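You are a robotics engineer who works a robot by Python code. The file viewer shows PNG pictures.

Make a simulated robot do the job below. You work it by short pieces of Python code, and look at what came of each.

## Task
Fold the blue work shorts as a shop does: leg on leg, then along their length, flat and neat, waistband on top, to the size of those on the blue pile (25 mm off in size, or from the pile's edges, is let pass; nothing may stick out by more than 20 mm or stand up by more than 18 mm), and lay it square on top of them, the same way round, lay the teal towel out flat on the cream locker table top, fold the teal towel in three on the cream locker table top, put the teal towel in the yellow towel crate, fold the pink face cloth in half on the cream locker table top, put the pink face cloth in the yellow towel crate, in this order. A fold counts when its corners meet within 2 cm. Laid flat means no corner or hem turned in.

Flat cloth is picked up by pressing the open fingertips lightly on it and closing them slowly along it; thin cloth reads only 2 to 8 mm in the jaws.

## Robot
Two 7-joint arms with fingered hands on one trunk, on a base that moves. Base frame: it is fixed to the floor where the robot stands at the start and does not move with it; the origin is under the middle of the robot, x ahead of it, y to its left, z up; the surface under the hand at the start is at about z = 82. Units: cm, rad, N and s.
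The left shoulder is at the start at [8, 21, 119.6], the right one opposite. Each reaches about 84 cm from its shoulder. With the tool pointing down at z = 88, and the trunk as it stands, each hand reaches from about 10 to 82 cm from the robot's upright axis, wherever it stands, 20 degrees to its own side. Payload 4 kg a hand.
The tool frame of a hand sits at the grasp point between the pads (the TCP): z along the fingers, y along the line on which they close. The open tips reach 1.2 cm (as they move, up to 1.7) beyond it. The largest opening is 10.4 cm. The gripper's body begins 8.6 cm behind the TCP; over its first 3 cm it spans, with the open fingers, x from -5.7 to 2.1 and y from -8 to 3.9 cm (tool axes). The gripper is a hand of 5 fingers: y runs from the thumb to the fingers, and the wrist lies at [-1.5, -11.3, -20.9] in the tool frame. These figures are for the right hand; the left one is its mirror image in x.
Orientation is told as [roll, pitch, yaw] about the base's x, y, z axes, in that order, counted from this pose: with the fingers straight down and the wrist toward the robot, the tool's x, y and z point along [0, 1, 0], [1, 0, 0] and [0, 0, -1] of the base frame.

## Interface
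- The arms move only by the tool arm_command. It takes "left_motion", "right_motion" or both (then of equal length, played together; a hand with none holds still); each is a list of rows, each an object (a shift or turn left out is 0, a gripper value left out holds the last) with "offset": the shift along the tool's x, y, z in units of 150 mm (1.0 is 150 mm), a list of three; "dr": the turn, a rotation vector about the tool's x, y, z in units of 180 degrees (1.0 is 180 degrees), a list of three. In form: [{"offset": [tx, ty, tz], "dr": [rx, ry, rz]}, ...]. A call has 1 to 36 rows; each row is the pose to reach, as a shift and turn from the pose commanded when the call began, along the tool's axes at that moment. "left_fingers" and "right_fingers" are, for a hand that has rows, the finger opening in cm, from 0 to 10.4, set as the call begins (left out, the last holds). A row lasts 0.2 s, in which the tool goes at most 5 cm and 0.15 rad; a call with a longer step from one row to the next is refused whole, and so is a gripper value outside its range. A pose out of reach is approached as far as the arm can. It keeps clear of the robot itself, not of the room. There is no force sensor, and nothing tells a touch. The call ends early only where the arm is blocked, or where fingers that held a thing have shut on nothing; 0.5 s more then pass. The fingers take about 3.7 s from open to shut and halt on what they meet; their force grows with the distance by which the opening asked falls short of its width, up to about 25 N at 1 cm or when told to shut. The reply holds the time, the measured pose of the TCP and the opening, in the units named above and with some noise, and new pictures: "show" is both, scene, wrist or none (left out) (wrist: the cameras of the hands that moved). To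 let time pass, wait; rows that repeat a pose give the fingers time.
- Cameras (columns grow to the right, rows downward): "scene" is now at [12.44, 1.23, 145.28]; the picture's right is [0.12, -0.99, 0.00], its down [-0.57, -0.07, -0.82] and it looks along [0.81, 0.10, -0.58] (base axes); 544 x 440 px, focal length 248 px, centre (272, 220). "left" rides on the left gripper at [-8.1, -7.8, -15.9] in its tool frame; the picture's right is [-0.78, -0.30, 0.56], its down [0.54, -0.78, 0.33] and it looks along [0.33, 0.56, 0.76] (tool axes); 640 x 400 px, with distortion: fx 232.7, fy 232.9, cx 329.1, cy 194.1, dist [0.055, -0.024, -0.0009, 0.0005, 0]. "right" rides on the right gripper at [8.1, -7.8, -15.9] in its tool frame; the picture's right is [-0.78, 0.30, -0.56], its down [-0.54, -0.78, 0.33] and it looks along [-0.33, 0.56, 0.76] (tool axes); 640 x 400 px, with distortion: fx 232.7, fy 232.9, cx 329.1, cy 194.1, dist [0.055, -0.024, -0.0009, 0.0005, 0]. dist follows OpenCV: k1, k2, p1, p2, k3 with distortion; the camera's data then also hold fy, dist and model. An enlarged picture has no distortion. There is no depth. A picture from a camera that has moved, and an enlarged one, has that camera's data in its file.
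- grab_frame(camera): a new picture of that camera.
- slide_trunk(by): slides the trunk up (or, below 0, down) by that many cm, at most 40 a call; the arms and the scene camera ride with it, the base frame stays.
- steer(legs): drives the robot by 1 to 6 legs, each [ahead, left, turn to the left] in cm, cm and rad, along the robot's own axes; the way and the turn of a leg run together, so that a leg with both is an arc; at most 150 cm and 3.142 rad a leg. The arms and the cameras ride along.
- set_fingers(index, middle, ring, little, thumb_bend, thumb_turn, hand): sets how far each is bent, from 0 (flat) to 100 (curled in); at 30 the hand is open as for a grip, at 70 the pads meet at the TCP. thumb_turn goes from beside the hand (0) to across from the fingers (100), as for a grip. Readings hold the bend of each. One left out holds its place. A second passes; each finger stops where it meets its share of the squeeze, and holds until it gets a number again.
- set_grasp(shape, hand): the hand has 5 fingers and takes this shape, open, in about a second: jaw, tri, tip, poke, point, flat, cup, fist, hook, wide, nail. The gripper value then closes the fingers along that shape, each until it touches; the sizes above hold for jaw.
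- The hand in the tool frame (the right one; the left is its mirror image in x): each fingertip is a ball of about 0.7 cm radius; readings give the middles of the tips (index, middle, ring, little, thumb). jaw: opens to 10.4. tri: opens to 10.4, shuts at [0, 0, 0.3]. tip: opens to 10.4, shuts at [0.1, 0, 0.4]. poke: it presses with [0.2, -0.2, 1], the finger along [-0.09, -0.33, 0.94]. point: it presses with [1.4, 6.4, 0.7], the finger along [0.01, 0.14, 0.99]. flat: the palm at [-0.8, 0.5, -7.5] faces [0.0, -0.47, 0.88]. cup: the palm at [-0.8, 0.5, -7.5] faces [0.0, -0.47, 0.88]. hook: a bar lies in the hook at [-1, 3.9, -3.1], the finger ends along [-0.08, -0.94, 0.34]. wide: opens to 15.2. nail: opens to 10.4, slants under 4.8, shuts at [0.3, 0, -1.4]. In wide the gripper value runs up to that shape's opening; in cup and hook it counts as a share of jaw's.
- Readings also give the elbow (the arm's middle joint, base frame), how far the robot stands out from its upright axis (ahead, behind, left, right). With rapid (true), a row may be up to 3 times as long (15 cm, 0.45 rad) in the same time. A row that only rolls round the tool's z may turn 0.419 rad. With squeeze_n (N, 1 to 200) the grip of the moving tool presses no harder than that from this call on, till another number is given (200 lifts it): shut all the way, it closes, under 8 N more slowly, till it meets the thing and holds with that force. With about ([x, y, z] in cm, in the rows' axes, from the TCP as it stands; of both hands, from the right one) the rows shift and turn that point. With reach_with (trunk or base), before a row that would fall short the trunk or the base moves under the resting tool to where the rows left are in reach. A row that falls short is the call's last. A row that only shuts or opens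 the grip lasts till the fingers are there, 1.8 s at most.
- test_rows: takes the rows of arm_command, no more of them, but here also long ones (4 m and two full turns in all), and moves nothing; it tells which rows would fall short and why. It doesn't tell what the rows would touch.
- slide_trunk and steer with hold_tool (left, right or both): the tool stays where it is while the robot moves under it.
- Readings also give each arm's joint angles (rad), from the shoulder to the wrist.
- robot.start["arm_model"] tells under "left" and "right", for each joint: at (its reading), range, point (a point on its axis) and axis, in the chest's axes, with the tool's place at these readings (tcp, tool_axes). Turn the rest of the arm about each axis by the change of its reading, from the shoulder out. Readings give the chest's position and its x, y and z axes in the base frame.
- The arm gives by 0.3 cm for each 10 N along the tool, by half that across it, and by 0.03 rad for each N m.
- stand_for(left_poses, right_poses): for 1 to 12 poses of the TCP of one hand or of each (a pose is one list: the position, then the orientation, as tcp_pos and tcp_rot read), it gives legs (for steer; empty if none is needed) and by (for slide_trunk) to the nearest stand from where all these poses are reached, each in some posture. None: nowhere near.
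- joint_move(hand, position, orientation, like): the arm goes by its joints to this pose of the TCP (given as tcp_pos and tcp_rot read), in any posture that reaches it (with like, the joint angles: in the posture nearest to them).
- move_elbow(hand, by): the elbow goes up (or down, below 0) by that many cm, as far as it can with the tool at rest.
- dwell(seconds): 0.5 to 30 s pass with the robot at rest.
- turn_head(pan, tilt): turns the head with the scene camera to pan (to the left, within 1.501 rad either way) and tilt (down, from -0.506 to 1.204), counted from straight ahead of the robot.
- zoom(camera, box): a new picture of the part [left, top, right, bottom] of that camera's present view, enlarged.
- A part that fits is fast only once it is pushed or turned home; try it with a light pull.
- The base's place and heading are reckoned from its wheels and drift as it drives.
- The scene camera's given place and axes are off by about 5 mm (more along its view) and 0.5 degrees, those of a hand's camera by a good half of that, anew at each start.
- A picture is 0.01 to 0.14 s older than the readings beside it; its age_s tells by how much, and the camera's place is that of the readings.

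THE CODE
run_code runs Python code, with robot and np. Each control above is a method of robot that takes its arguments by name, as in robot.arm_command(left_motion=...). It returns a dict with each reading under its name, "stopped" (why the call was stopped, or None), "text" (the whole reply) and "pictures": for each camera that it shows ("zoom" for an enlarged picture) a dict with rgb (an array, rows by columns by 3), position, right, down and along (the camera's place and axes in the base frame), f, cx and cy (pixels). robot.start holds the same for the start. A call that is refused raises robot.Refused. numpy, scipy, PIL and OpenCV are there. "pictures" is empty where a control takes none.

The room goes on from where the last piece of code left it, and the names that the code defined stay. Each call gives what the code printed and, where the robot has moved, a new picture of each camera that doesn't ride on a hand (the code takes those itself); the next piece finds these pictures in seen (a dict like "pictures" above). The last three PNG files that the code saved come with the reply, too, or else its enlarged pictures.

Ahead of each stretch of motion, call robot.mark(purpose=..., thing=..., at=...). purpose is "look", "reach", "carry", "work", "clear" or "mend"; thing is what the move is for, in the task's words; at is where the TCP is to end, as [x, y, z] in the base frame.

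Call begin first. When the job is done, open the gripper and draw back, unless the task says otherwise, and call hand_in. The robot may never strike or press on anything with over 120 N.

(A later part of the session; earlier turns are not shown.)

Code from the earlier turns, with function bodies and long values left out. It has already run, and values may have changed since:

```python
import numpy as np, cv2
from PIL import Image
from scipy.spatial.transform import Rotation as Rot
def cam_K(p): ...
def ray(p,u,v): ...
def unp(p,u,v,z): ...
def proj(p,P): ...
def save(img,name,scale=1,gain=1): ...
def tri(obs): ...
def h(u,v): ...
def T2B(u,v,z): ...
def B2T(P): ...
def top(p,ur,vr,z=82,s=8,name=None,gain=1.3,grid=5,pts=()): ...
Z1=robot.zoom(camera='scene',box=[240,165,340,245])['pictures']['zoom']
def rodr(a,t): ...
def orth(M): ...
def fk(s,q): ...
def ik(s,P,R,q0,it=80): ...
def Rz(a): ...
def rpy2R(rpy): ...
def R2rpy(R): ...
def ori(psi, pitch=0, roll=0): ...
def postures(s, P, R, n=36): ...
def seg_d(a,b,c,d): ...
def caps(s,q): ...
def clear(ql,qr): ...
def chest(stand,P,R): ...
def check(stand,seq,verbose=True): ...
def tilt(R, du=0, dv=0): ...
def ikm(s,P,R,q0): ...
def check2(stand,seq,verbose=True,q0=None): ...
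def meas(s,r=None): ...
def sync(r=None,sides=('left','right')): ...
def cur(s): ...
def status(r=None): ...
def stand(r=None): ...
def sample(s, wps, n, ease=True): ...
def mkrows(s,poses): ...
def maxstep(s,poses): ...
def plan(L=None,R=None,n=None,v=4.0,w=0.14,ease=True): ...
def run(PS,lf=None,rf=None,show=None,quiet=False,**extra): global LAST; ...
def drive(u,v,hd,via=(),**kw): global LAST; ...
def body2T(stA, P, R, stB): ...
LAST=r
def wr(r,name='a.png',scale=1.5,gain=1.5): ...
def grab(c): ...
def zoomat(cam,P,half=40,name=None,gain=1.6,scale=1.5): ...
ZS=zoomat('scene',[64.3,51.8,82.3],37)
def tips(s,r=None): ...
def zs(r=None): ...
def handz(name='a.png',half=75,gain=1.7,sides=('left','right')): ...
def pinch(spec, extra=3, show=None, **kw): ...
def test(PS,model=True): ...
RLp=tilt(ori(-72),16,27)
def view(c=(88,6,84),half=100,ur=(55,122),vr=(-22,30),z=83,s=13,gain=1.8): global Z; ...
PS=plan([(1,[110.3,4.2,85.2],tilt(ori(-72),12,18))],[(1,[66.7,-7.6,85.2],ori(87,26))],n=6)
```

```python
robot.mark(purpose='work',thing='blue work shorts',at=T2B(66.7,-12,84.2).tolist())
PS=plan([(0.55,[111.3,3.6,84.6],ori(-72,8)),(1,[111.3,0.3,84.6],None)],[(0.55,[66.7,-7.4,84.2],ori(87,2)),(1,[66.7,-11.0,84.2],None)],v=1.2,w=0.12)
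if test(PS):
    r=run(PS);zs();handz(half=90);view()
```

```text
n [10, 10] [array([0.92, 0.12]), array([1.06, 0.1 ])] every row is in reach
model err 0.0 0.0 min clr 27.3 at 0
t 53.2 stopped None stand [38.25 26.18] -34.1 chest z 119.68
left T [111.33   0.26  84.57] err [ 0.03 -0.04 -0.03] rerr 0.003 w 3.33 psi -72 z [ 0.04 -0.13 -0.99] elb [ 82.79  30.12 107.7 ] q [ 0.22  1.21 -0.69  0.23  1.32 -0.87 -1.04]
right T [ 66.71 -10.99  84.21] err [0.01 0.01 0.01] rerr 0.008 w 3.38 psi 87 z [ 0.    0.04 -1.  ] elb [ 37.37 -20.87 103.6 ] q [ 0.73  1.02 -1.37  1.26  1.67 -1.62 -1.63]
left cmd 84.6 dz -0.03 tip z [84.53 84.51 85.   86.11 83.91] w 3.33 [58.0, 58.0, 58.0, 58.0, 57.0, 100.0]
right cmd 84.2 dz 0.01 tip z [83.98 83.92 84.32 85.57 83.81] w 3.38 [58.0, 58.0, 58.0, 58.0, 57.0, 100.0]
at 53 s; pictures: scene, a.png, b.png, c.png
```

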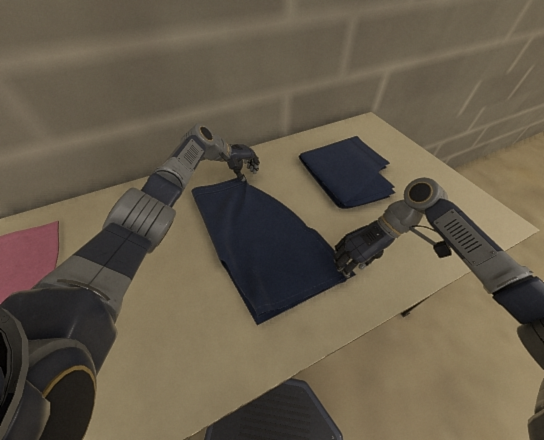

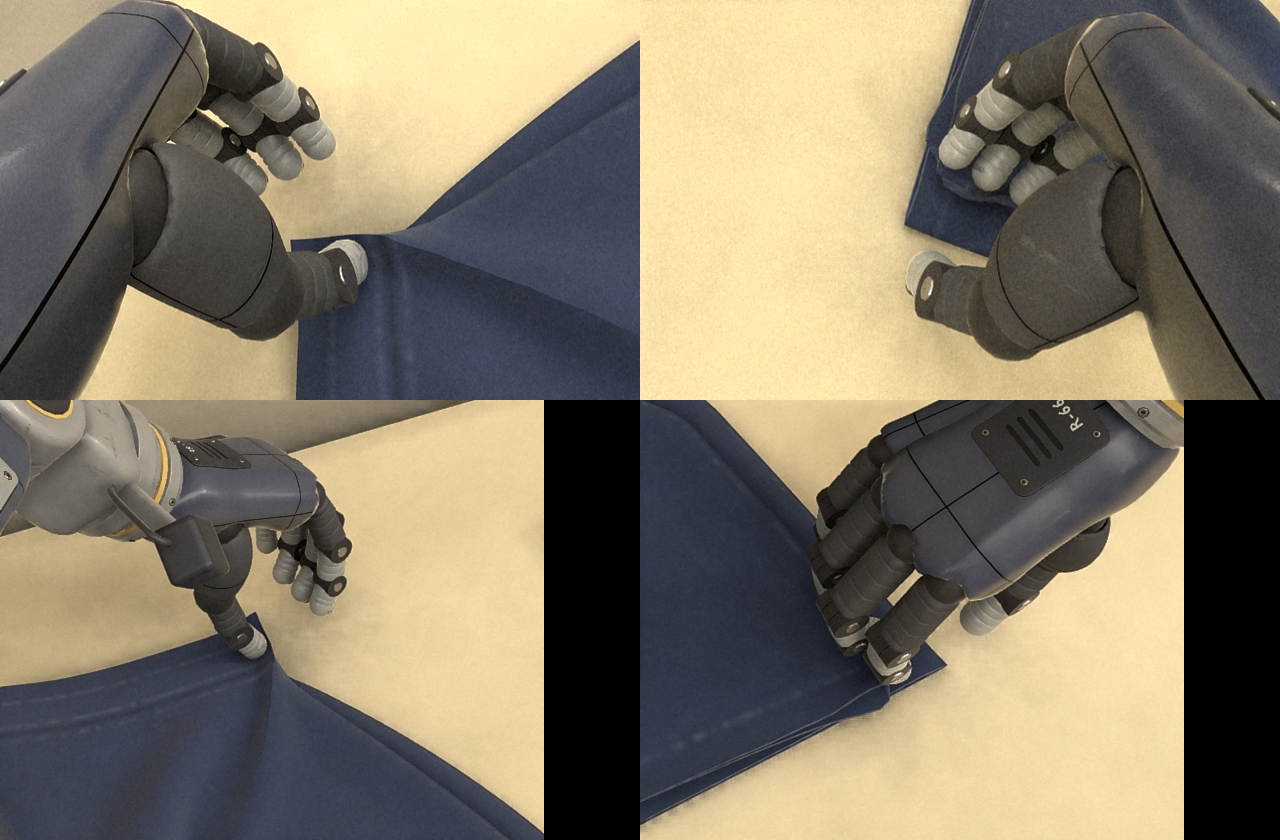

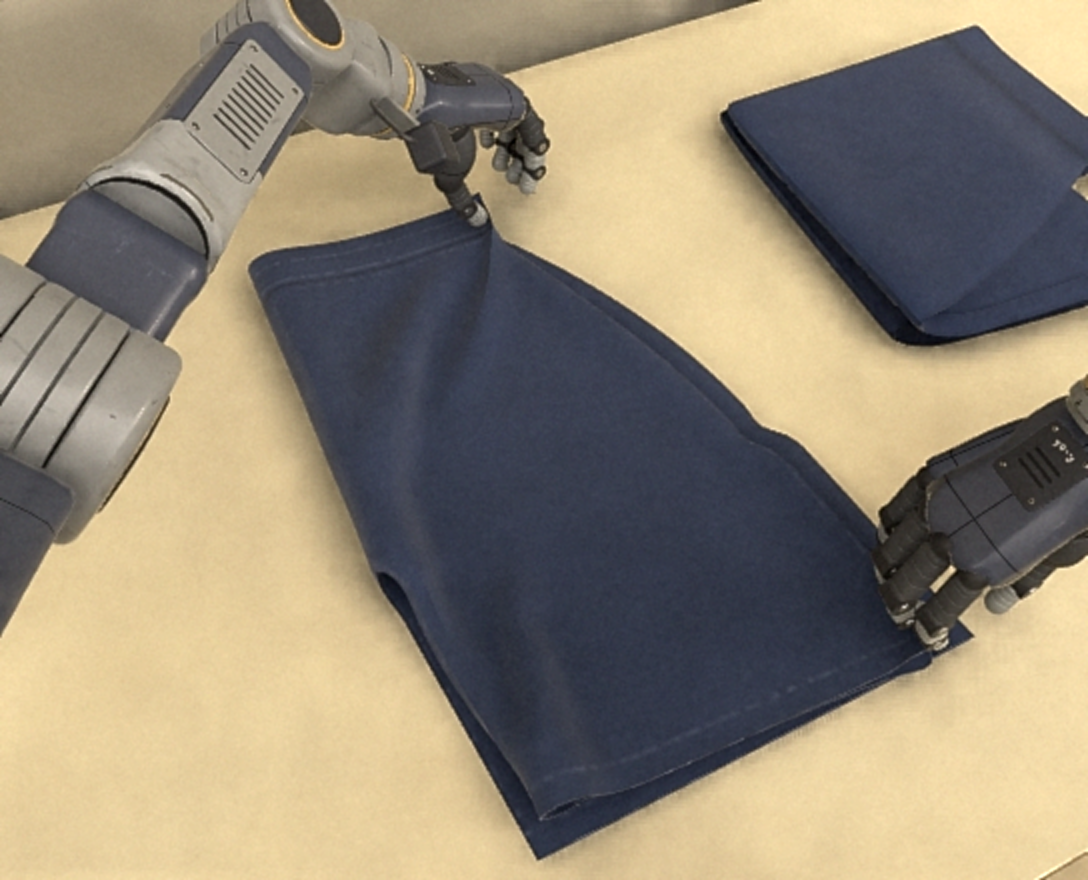

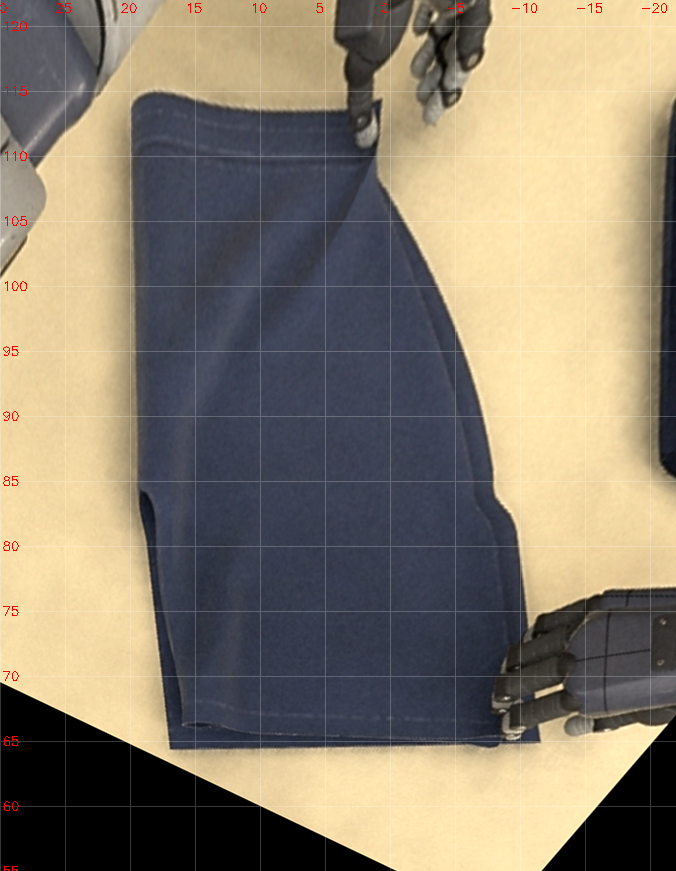

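```python
robot.mark(purpose='clear',thing='blue work shorts',at=T2B(68,-16,93).tolist())
PS=plan([(0.35,[111.2,0.4,87],None),(1,[104,10,96],ori(-55,8))],[(0.2,[66.7,-11.8,84.7],None),(0.5,[66.7,-14.5,85.2],None),(1,[68,-15,94],ori(70,2))],v=2.5,w=0.12)
if test(PS):
    r=run(PS);view();zoomat('scene',[68,-8,83],37,'a.png',2.2,2)
```

```text
n [14, 14] [array([2.33, 0.04]), array([1.69, 0.06])] every row is in reach
model err 0.0 0.0 min clr 31.0 at 0
t 56.5 stopped None stand [38.25 26.18] -34.1 chest z 119.55
left T [103.97  10.04  96.02] err [-0.03  0.04  0.02] rerr 0.005 w 3.33 psi -55 z [ 0.08 -0.12 -0.99] elb [ 80.76  44.78 102.6 ] q [ 0.76  1.01 -0.96  1.39  0.9  -1.18 -0.07]
right T [ 68.05 -14.91  93.92] err [ 0.05  0.09 -0.08] rerr 0.005 w 3.38 psi 70 z [ 0.01  0.03 -1.  ] elb [ 36.09 -23.24 107.5 ] q [ 0.8   1.18 -1.24  1.34  1.77 -1.62 -1.3 ]
at 57 s; pictures: scene, b.png, c.png, a.png
```

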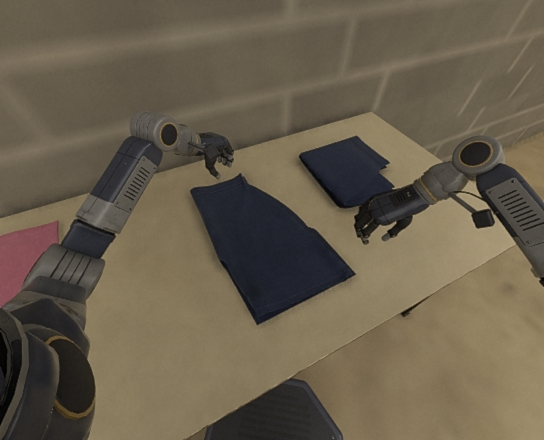

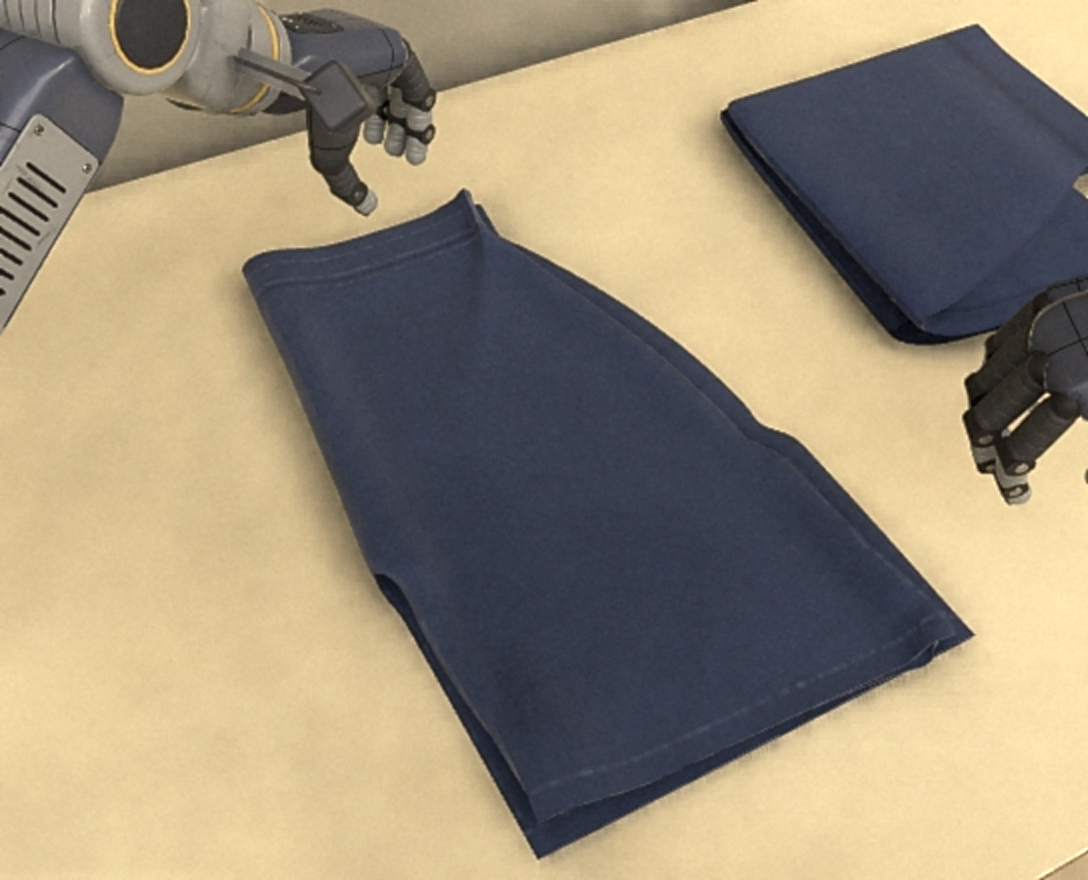

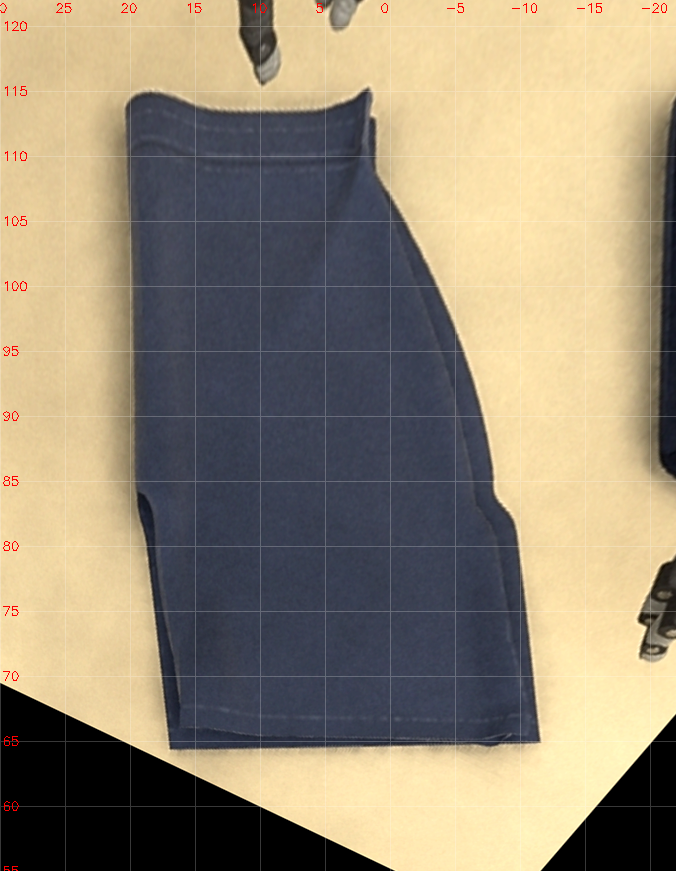

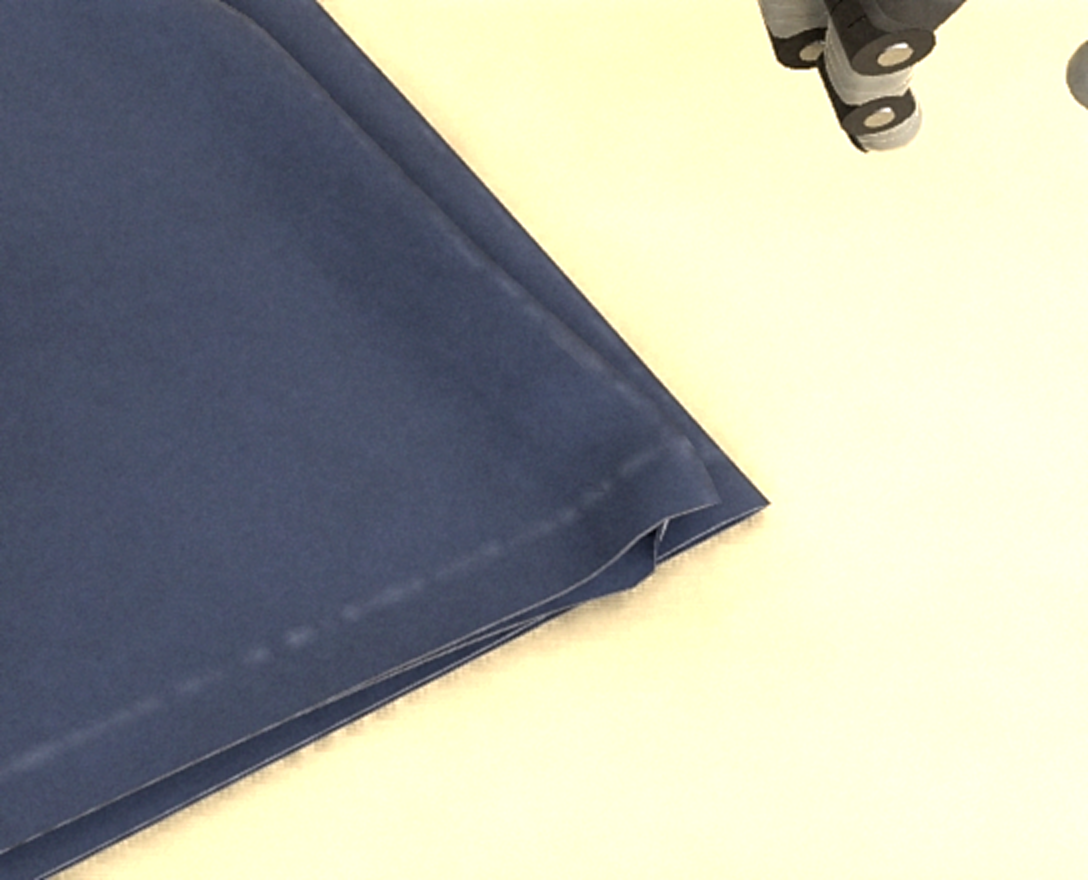

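```python
ZA=zoomat('scene',[112,10,84],37,'a.png',2.2,2);ZB=zoomat('left',[112,3,84],50,'b.png',1.8,2)
ZP=zoomat('scene',[99,-35,84],48,'c.png',2.2,2)
```

```text
at 57 s; pictures: a.png, b.png, c.png
```

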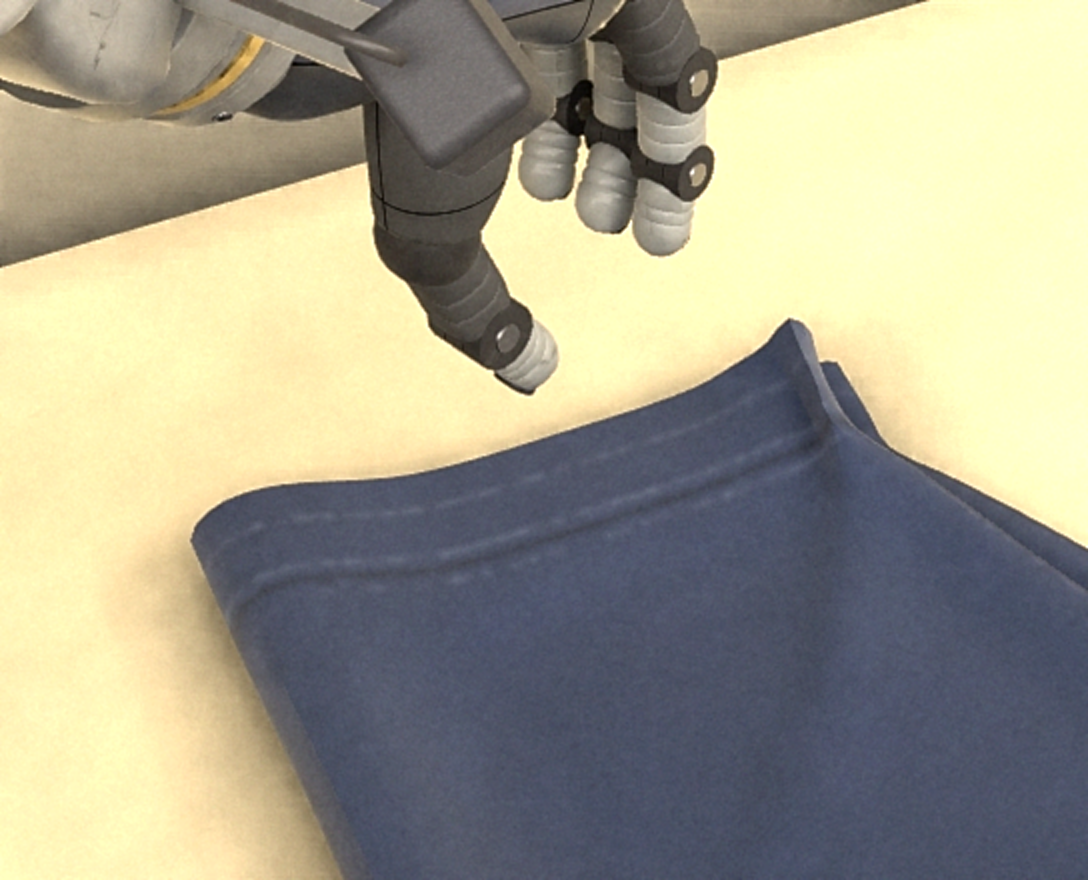

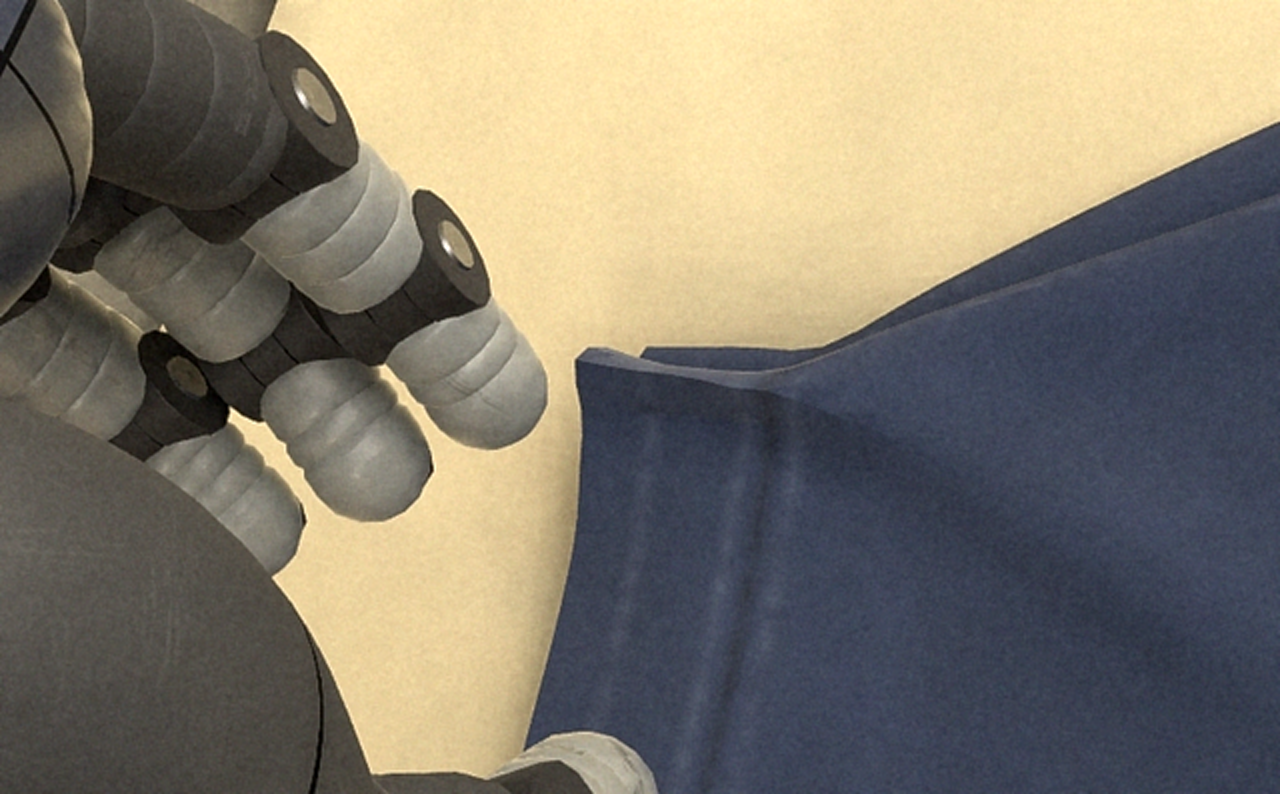

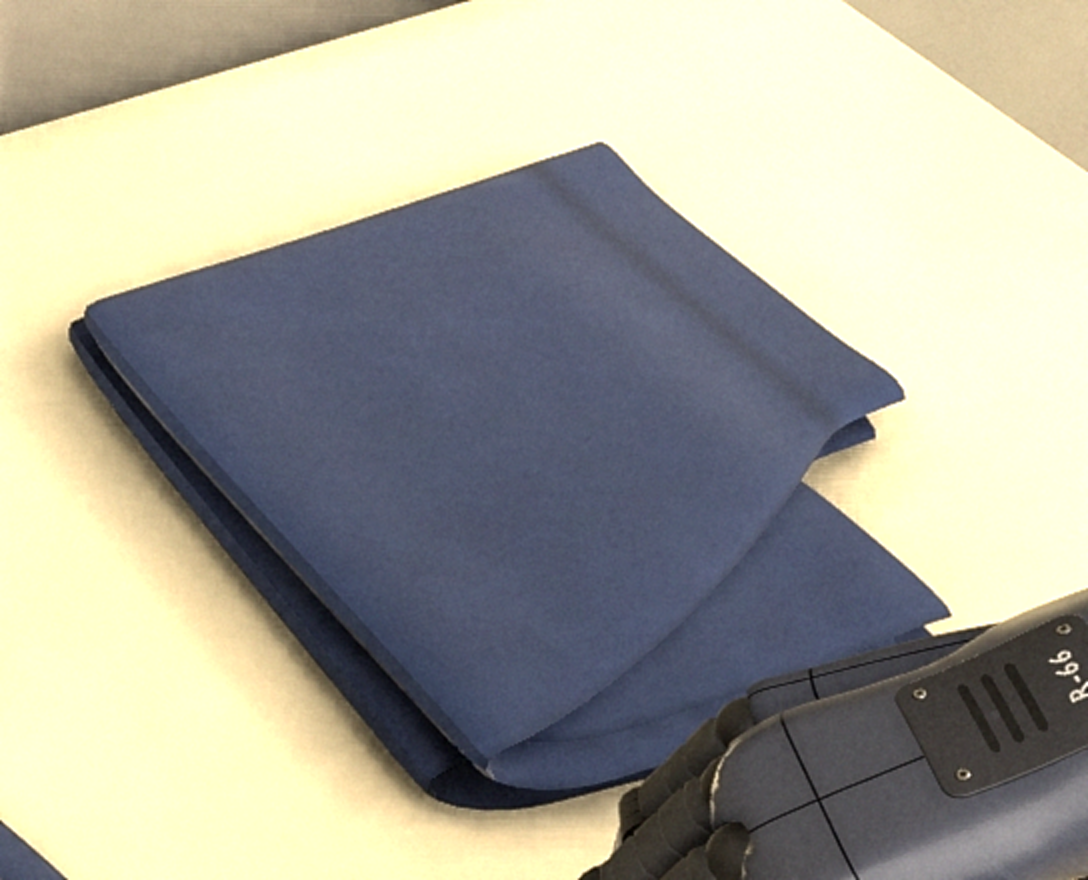

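```python
X,e=tri([(ZA,*h(793,320)),(ZB,*h(588,350))]);print('curl',B2T(X),e)
X,e=tri([(ZA,*h(835,363)),(ZB,*h(645,348))]);print('bottom waist corner',B2T(X),e)
for nm,a,b in [('far waist',(745,162),(604,143)),('near waist',(925,389),(905,398)),('near waist low',(903,428),(875,437)),('hem top',(876,563),(950,616)),('fold near',(358,622),(491,760)),('fold far',(184,241),(90,306))]:
    X,e=tri([(Z1,*h(*a)),(ZP,*h(*b))]);print(nm,B2T(X),e)
Lp=grab('left');Rp=grab('right');save(np.vstack([Lp['rgb'],Rp['rgb']]),'a.png',1.5,1.6)
ZLp=zoomat('left',[103,-33,85],70,'b.png',1.8,2)
```

```text
curl [113.4    2.07  84.43] [array([-0.5,  0.8]), array([-0.5, -1.3])]
bottom waist corner [114.57   0.6   81.22] [array([-0.6,  0.9]), array([-0.5, -1.4])]
far waist [115.33 -50.21  83.46] [array([ 0.4, -1.2]), array([-0.5,  1.3])]
near waist [ 95.54 -50.09  83.35] [array([ 0.8, -2.1]), array([-1. ,  2.2])]
near waist low [ 95.55 -49.36  81.55] [array([ 1. , -2.4]), array([-1.1,  2.5])]
hem top [ 85.25 -43.17  83.12] [array([ 0.7, -1.7]), array([-0.8,  1.7])]
fold near [ 86.18 -22.91  83.87] [array([ 0.8, -1.6]), array([-0.8,  1.6])]
fold far [114.5  -22.97  83.9 ] [array([ 0.3, -0.8]), array([-0.3,  0.9])]
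at 57 s; pictures: a.png, b.png
```

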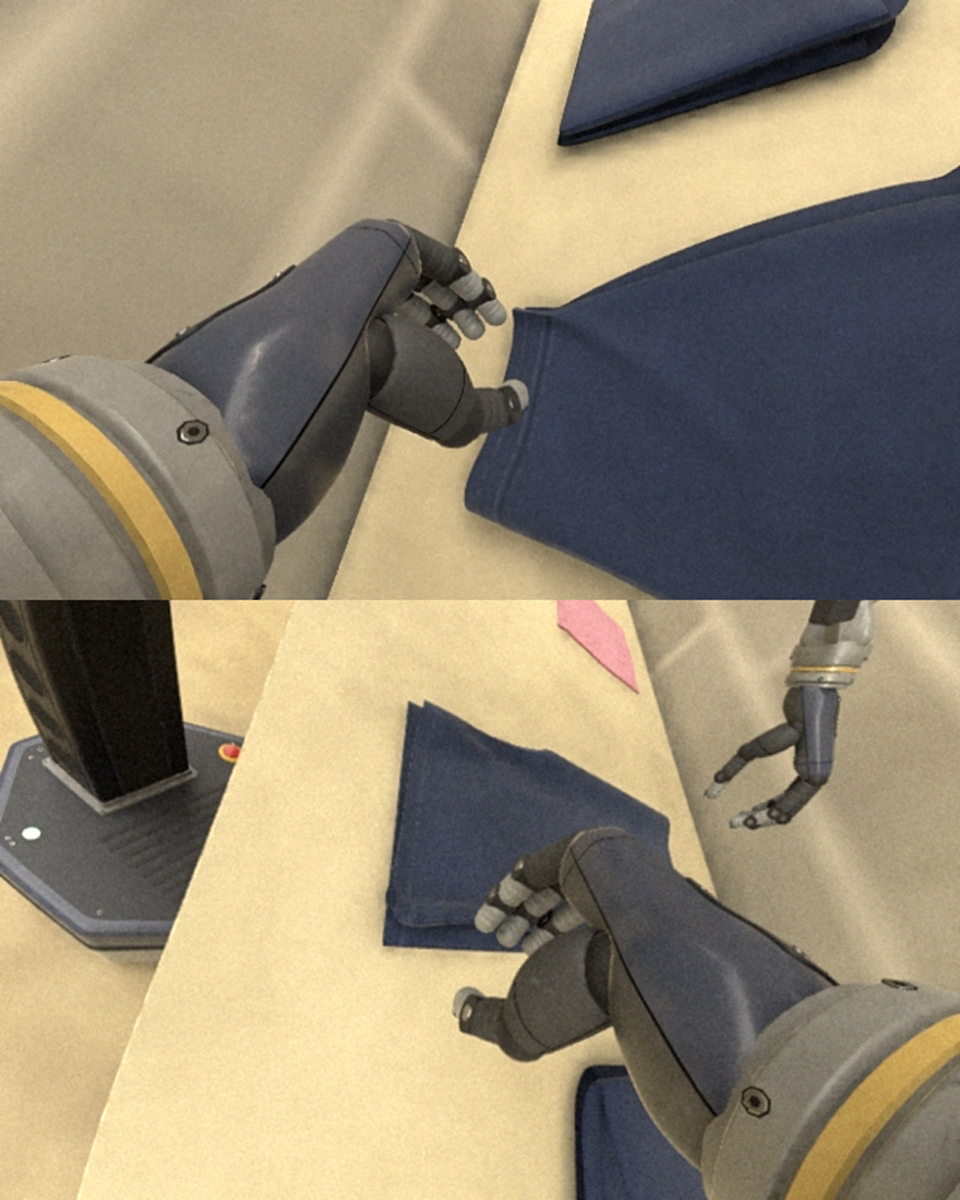

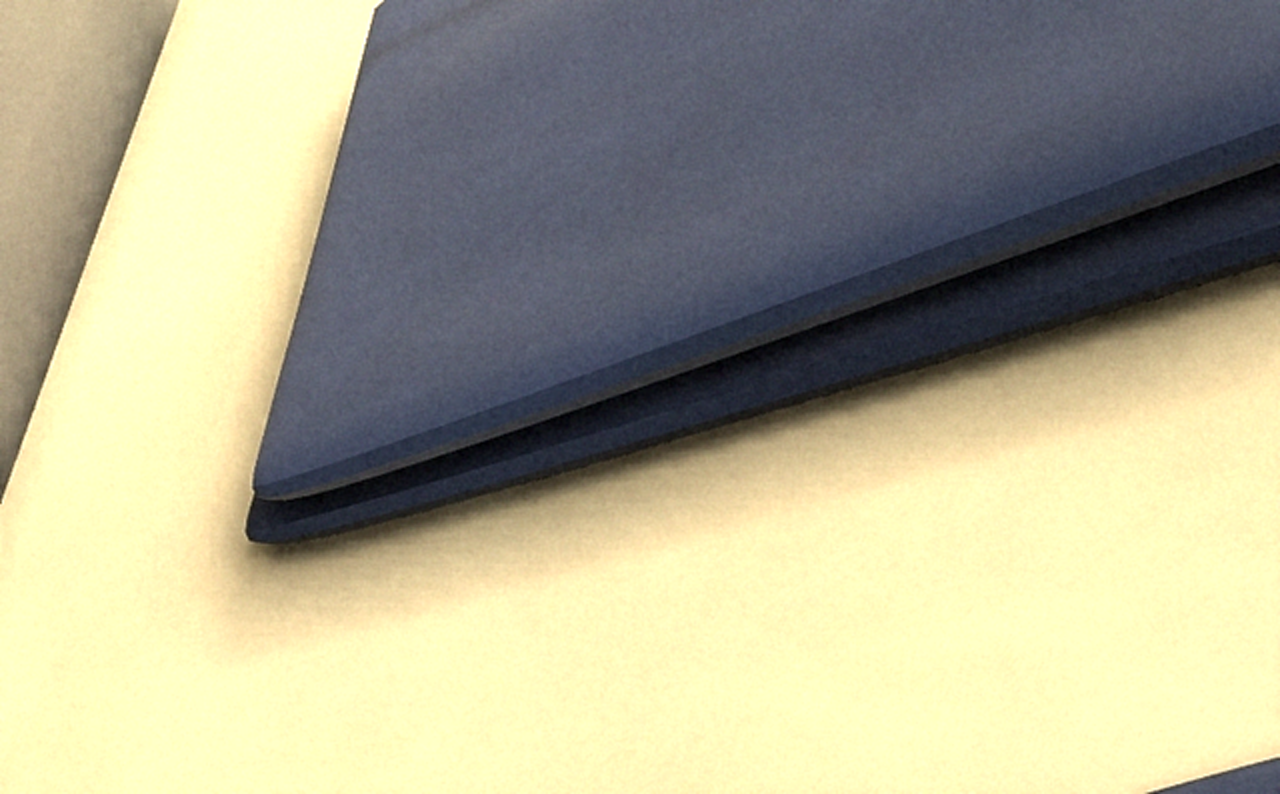

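```python
def tipshot(s,name=None):
    z=zoomat('scene',B2T(meas(s)[0]),37);im=cv2.resize(np.clip(z['rgb']*1.8,0,255).astype(np.uint8),None,fx=2,fy=2,interpolation=cv2.INTER_CUBIC)
    T=np.array([T2B(*t) for t in tips(s)]);uv=proj(z,T)
    for (u,v),t in zip(uv,T):
        rr=0.7*z['f']/((t-z['position'])@z['along'])
        cv2.circle(im,(int(round(2*u+0.5)),int(round(2*v+0.5))),int(2*rr),(255,0,0),1)
    print(s,np.round(2*uv+0.5))
    Image.fromarray(im).save(name);return z,T
zl,TL=tipshot('left','a.png');zr,TR=tipshot('right','b.png')
```

```text
left [[625. 405.]
 [569. 382.]
 [512. 348.]
 [461. 289.]
 [494. 525.]]
right [[450. 493.]
 [417. 422.]
 [395. 350.]
 [386. 253.]
 [660. 454.]]
at 57 s; pictures: a.png, b.png
```

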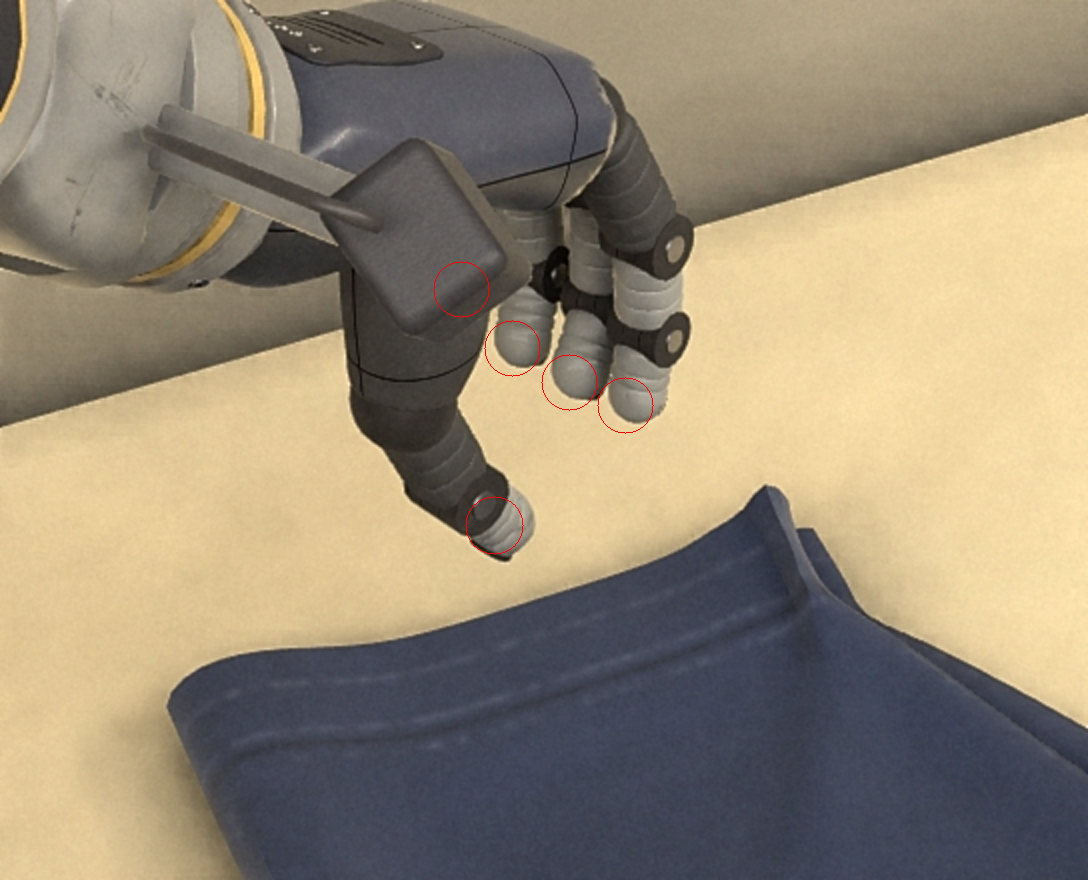

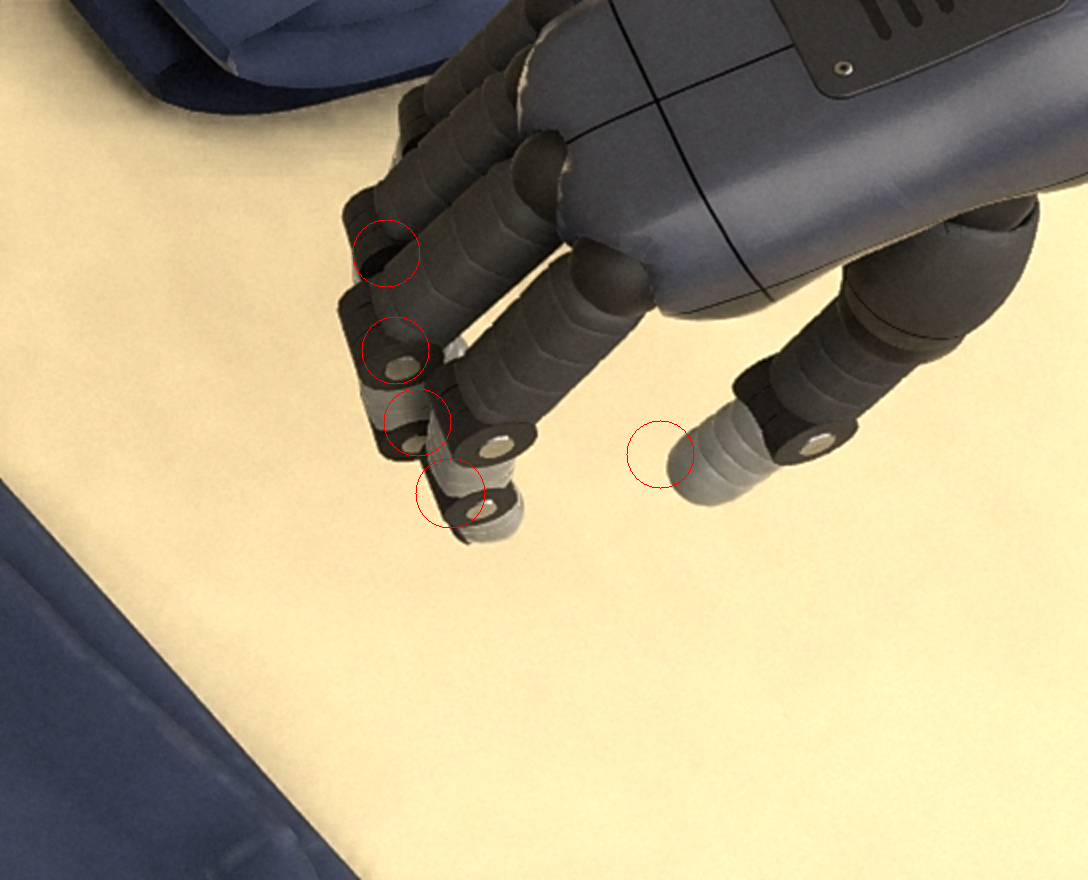

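```python
from scipy.optimize import least_squares
def corr(p,x):
    M=np.array([p['right'],p['down'],p['along']]).T
    q=dict(p);M2=M@Rot.from_rotvec(x[:3]).as_matrix()
    q['right'],q['down'],q['along']=M2.T;q['position']=np.array(p['position'])+M@x[3:6];return q
Zs_=zoomat('scene',(88,6,84),100)
hemO=unp(Rp,384/1.5,(945-600)/1.5,82.5);hemI=unp(Rp,410/1.5,(702-600)/1.5,82.5);wO=unp(ZB,*h(645,348),82.6)
print(B2T(hemO),B2T(hemI),B2T(wO))
CAL=[(zl,TL[0],h(638,394),1),(zl,TL[1],h(580,372),1),(zl,TL[2],h(520,340),1),(zl,TL[4],h(507,524),1),(zr,TR[0],h(491,509),1),(zr,TR[4],h(703,470),1),
 (ZS,T2B(64.3,51.67,82.6),(267,236),1),(ZA,wO,h(835,363),0.7),(Zs_,hemO,h(974,634),1),(Zs_,hemI,h(539,859),0.7)]
def fitcal():
    def res(x):
        o=[]
        for p,X,uv,w in CAL:
            q=corr(p,x);d=(X-q['position'])@q['along'];o+=list((proj(q,X)[0]-uv)*d/p['f']/0.15*w)
        return np.r_[o,x[:3]/0.009,x[3:5]/0.5,x[5]/1.0]
    s=least_squares(res,np.zeros(6));print(np.degrees(s.x[:3]),s.x[3:],np.round(s.fun[:-6]*0.15,2));return s.x
XC=fitcal()
_grab=grab;_zoomat=zoomat
def C(p): return corr(p,XC)
def grab(c):
    p=robot.grab_frame(camera=c)['pictures'][c];return C(p) if c=='scene' else p
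def zoomat(cam,P,half=40,name=None,gain=1.6,scale=1.5):
    z=_zoomat(cam,P,half,name,gain,scale)
    if cam=='scene': raw=z;z=C(z);z['raw']=raw
    return z
for nm,a,b in [('far waist',(745,162),(604,143)),('near waist',(925,389),(905,398)),('near waist low',(903,428),(875,437)),('hem top',(876,563),(950,616)),('fold near',(358,622),(491,760)),('fold far',(184,241),(90,306))]:
    X,e=tri([(C(Z1),*h(*a)),(C(ZP),*h(*b))]);print(nm,B2T(X),e)
X,e=tri([(ZLp,*h(255,487)),(C(ZP),*h(87,312))]);print('fold far L',B2T(X),e)
X,e=tri([(ZLp,*h(250,535)),(C(ZP),*h(70,335))]);print('fold far low L',B2T(X),e)
X,e=tri([(ZLp,*h(377,7)),(C(ZP),*h(602,143))]);print('far waist L',B2T(X),e)
X,e=tri([(C(ZA),*h(793,320)),(ZB,*h(588,350))]);print('curl',B2T(X),e)
top(C(ZP),(75,125),(-60,-12),z=84.7,s=16,name='b.png',gain=2.3);
```

```text
[ 65.62 -11.82  82.5 ] [65.11 16.15 82.5 ] [113.45   1.27  82.6 ]
[ 0.28 -0.21 -0.46] [-0.03  0.19  1.15] [-0.08  0.09 -0.04  0.06  0.03 -0.01 -0.13 -0.13 -0.15  0.06 -0.08  0.08  0.04 -0.04 -0.01 -0.09  0.25  0.14  0.23 -0.22]
far waist [116.28 -49.68  83.39] [array([ 0.1, -0.3]), array([-0.1,  0.3])]
near waist [ 96.62 -49.75  83.18] [array([ 0.5, -1.2]), array([-0.6,  1.3])]
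near waist low [ 96.64 -49.04  81.38] [array([ 0.6, -1.6]), array([-0.7,  1.6])]
hem top [ 86.33 -42.95  82.89] [array([ 0.4, -1. ]), array([-0.5,  1. ])]
fold near [ 87.01 -22.72  83.62] [array([ 0.5, -1.1]), array([-0.5,  1.2])]
fold far [115.09 -22.52  83.8 ] [array([ 0.1, -0.2]), array([-0.1,  0.2])]
fold far L [113.5  -21.38  84.99] [array([0.4, 0.3]), array([-0. , -0.3])]
fold far low L [114.54 -21.34  83.23] [array([1.2, 1. ]), array([ 0. , -1.2])]
far waist L [114.63 -47.91  84.7 ] [array([-1.4, -0.9]), array([-0. ,  1.6])]
curl [112.53   2.61  85.37] [array([ 0.6, -1. ]), array([0.7, 1.7])]
at 57 s; pictures: b.png
```

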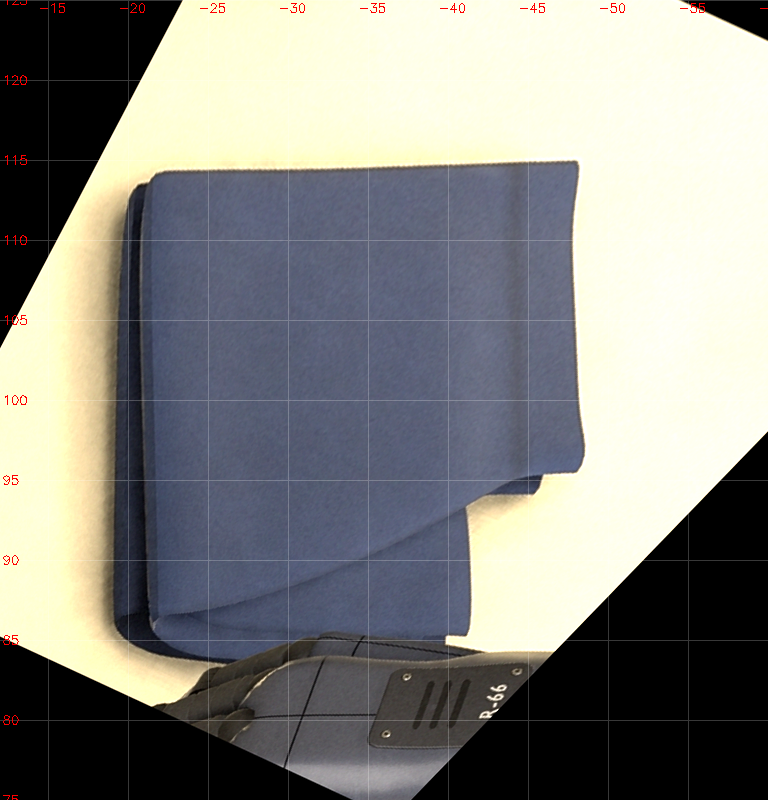

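```python
def caps(s,q):
    p,R,pts,_=fk(s,q);sg=1 if s=='right' else -1
    T=lambda x,y,z:p+R@np.array([sg*x,y,z])
    return [(pts[1],pts[3],5.5),(pts[3],pts[5],4.5),(pts[5],T(-1.5,-5.5,-13),4.3),(T(-1.5,-2,-9),T(-1.5,0,-3),3.8),(T(8.1,-7.8,-16.5),T(8.1,-7.8,-17),2.9)]
qn=lambda:(np.array(LAST['left_joint angles']),np.array(LAST['right_joint angles']))
print('pick');
for ps in(0,10,20):
    check2(stand(),[(([88,17,92],ori(ps,0,-4)),([85.6,-5.5,92],ori(ps,0,4))),(([85.6,17,83.3],ori(ps,0,-4)),([85.6,-5.5,83.3],ori(ps,0,4))),(([85.6,17,110],ori(ps,20,-4)),([85.6,-5.5,110],ori(ps,20,4)))],q0=qn())
def placeseq(ps,pl_,pr_,rl=0,rr=10):
    return [(([111.6,v,z],ori(ps,pl_,rl)),([89.1,v,z],ori(ps,pr_,rr))) for v,z in[(-55,108),(-46,100),(-35,93),(-24,87)]]
for st in[(42,0,-45),(44,0,-50),(44,-5,-45),(44,-10,-40),(42,-10,-35)]:
    print(st);check2((*st,119.6),placeseq(-72,30,30))
```

```text
pick
0.0 0.0 clr 3.2 [ 0.76  0.63 -1.17  2.01  0.06 -1.86  1.09] [ 0.39  1.22 -1.39  1.37  1.02 -1.04  0.4 ] elz 95 109
0.0 0.0 clr 2.8 [ 1.05  0.33 -1.49  1.94 -0.2  -1.6   1.07] [ 0.38  1.07 -1.48  1.26  0.92 -0.87  0.36] elz 91 105
0.0 0.0 clr 2.8 [-0.49  0.72  0.06  2.22 -0.9  -2.    0.24] [ 0.51  1.39 -1.18  1.65  1.02 -1.05  0.51] elz 96 114
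0.0 0.0 clr 4.3 [ 0.66  0.64 -1.12  1.97 -0.01 -1.97  1.25] [ 0.39  1.23 -1.37  1.31  1.19 -1.02  0.12] elz 95 109
0.0 0.0 clr 3.4 [ 0.88  0.36 -1.39  1.9  -0.25 -1.72  1.27] [ 0.38  1.08 -1.45  1.2   1.11 -0.85  0.05] elz 91 105
0.0 0.0 clr 3.3 [-0.65  0.75  0.16  2.12 -1.14 -1.95  0.32] [ 0.53  1.38 -1.15  1.57  1.25 -0.99  0.2 ] elz 96 113
0.0 0.0 clr 6.1 [ 0.19  0.45 -0.55  1.91 -0.41 -2.01  1.08] [ 0.37  1.23 -1.34  1.23  1.34 -1.04 -0.16] elz 92 109
0.0 0.0 clr 4.8 [ 0.22  0.19 -0.61  1.84 -0.51 -1.75  1.21] [ 0.36  1.08 -1.4   1.12  1.29 -0.88 -0.27] elz 90 105
0.0 0.0 clr 4.7 [-0.71  0.78  0.19  2.02 -1.31 -1.95  0.44] [ 0.52  1.37 -1.11  1.46  1.47 -1.02 -0.11] elz 97 113
(42, 0, -45)
2.8 0.0 clr 2.5 [-0.    1.56 -0.38  0.03  1.17 -0.57 -0.88] [-0.69  1.07  0.51  1.12 -1.04 -1.01  0.66] elz 117 104
0.0 0.0 clr 5.2 [ 0.2   1.23 -0.41  0.46  1.15 -0.69 -0.84] [-0.88  0.85  0.49  1.22 -1.16 -1.05  0.92] elz 108 98
0.0 0.0 clr 5.2 [ 0.46  0.9  -0.43  0.86  1.16 -0.8  -0.91] [-1.1   0.71  0.44  1.16 -1.3  -1.17  1.25] elz 100 96
0.0 0.0 clr 3.2 [ 0.7   0.69 -0.4   1.    1.25 -0.94 -1.15] [-1.27  0.72  0.39  0.93 -1.41 -1.32  1.58] elz 95 96
(44, 0, -50)
0.0 0.0 clr 5.1 [ 0.09  1.54 -0.4   0.08  1.14 -0.62 -0.82] [-0.75  1.07  0.49  1.12 -1.02 -1.01  0.65] elz 117 104
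0.0 0.0 clr 5.2 [ 0.37  1.1  -0.5   0.76  1.04 -0.73 -0.63] [-0.94  0.84  0.48  1.22 -1.13 -1.04  0.91] elz 104 98
0.0 0.0 clr 5.2 [ 0.63  0.79 -0.5   1.06  1.1  -0.83 -0.8 ] [-1.16  0.7   0.43  1.18 -1.28 -1.16  1.24] elz 97 96
0.0 0.0 clr 3.4 [ 0.88  0.59 -0.48  1.16  1.23 -0.96 -1.09] [-1.34  0.7   0.37  0.96 -1.39 -1.31  1.57] elz 94 95
(44, -5, -45)
0.0 0.0 clr 5.1 [ 0.13  1.41 -0.48  0.39  1.09 -0.72 -0.65] [-0.81  0.98  0.5   1.31 -1.06 -1.11  0.65] elz 113 102
0.0 0.0 clr 5.2 [ 0.37  1.05 -0.52  0.86  1.06 -0.78 -0.63] [-1.01  0.77  0.48  1.35 -1.18 -1.15  0.94] elz 103 97
0.0 0.0 clr 5.2 [ 0.63  0.77 -0.52  1.11  1.14 -0.88 -0.84] [-1.22  0.67  0.43  1.23 -1.32 -1.28  1.29] elz 97 95
0.0 0.0 clr 2.3 [ 0.87  0.59 -0.49  1.17  1.27 -1.02 -1.14] [-1.37  0.71  0.37  0.94 -1.41 -1.43  1.63] elz 94 96
(44, -10, -40)
0.0 0.0 clr 5.2 [ 0.14  1.34 -0.52  0.55  1.09 -0.78 -0.6 ] [-0.87  0.91  0.49  1.45 -1.12 -1.21  0.68] elz 111 100
0.0 0.0 clr 5.2 [ 0.37  1.02 -0.54  0.93  1.1  -0.83 -0.66] [-1.07  0.72  0.47  1.44 -1.24 -1.27  1.  ] elz 102 96
0.0 0.0 clr 5.2 [ 0.62  0.76 -0.53  1.13  1.19 -0.93 -0.89] [-1.26  0.65  0.42  1.25 -1.36 -1.41  1.35] elz 97 95
0.0 0.0 clr 0.8 [ 0.86  0.6  -0.49  1.15  1.31 -1.08 -1.19] [-1.4   0.75  0.37  0.88 -1.43 -1.54  1.7 ] elz 94 96
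(42, -10, -35)
0.1 0.0 clr 5.1 [-0.07  1.56 -0.4   0.03  1.28 -0.7  -0.98] [-0.8   0.92  0.51  1.45 -1.14 -1.21  0.69] elz 118 100
0.0 0.0 clr 5.2 [ 0.21  1.13 -0.48  0.68  1.19 -0.79 -0.81] [-1.    0.72  0.49  1.43 -1.26 -1.27  1.01] elz 105 96
0.0 0.0 clr 5.0 [ 0.46  0.86 -0.48  0.93  1.25 -0.9  -0.98] [-1.2   0.66  0.43  1.24 -1.38 -1.41  1.36] elz 99 95
0.0 0.0 clr 1.2 [ 0.68  0.71 -0.44  0.97  1.34 -1.05 -1.25] [-1.32  0.77  0.39  0.85 -1.44 -1.54  1.71] elz 96 97
at 57 s; pictures: none, as the robot has not moved
```

```python
Z=zoomat('scene',(88,6,84),100);top(Z,(58,120),(-18,26),s=14,name='c.png',z=82.9,gain=2.0,pts=[(85.6,17),(85.6,-5.5)])
Rp=grab('right');im=Rp['rgb'].copy()
for z in (60,70,80,85,90):
    for x in(-9,-5,0,5):
        u0,v0,hd,_=stand();P=np.array([u0,v0,z])+Rz(np.radians(hd))@[x,-8,0];uv=proj(Rp,T2B(*P))[0];cv2.circle(im,tuple(np.round(uv).astype(int)),2,(255,0,0) if z!=85 else (0,255,0),-1)
save(im,'a.png',2,1.5)
OL=ori(10,0,-4);OR_=ori(10,0,4)
PS=plan([(0.6,[91,19,95],ori(-10,4)),(1,[85.6,17,88],OL)],[(0.6,[80,-10,94],ori(30,2)),(1,[85.6,-5.5,88],OR_)]);test(PS)
```

```text
n [13, 13] [array([2.62, 0.14]), array([2.15, 0.12])] every row is in reach
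model err 0.0 0.0 min clr 3.4 at 12
at 57 s; pictures: scene, c.png, a.png
```

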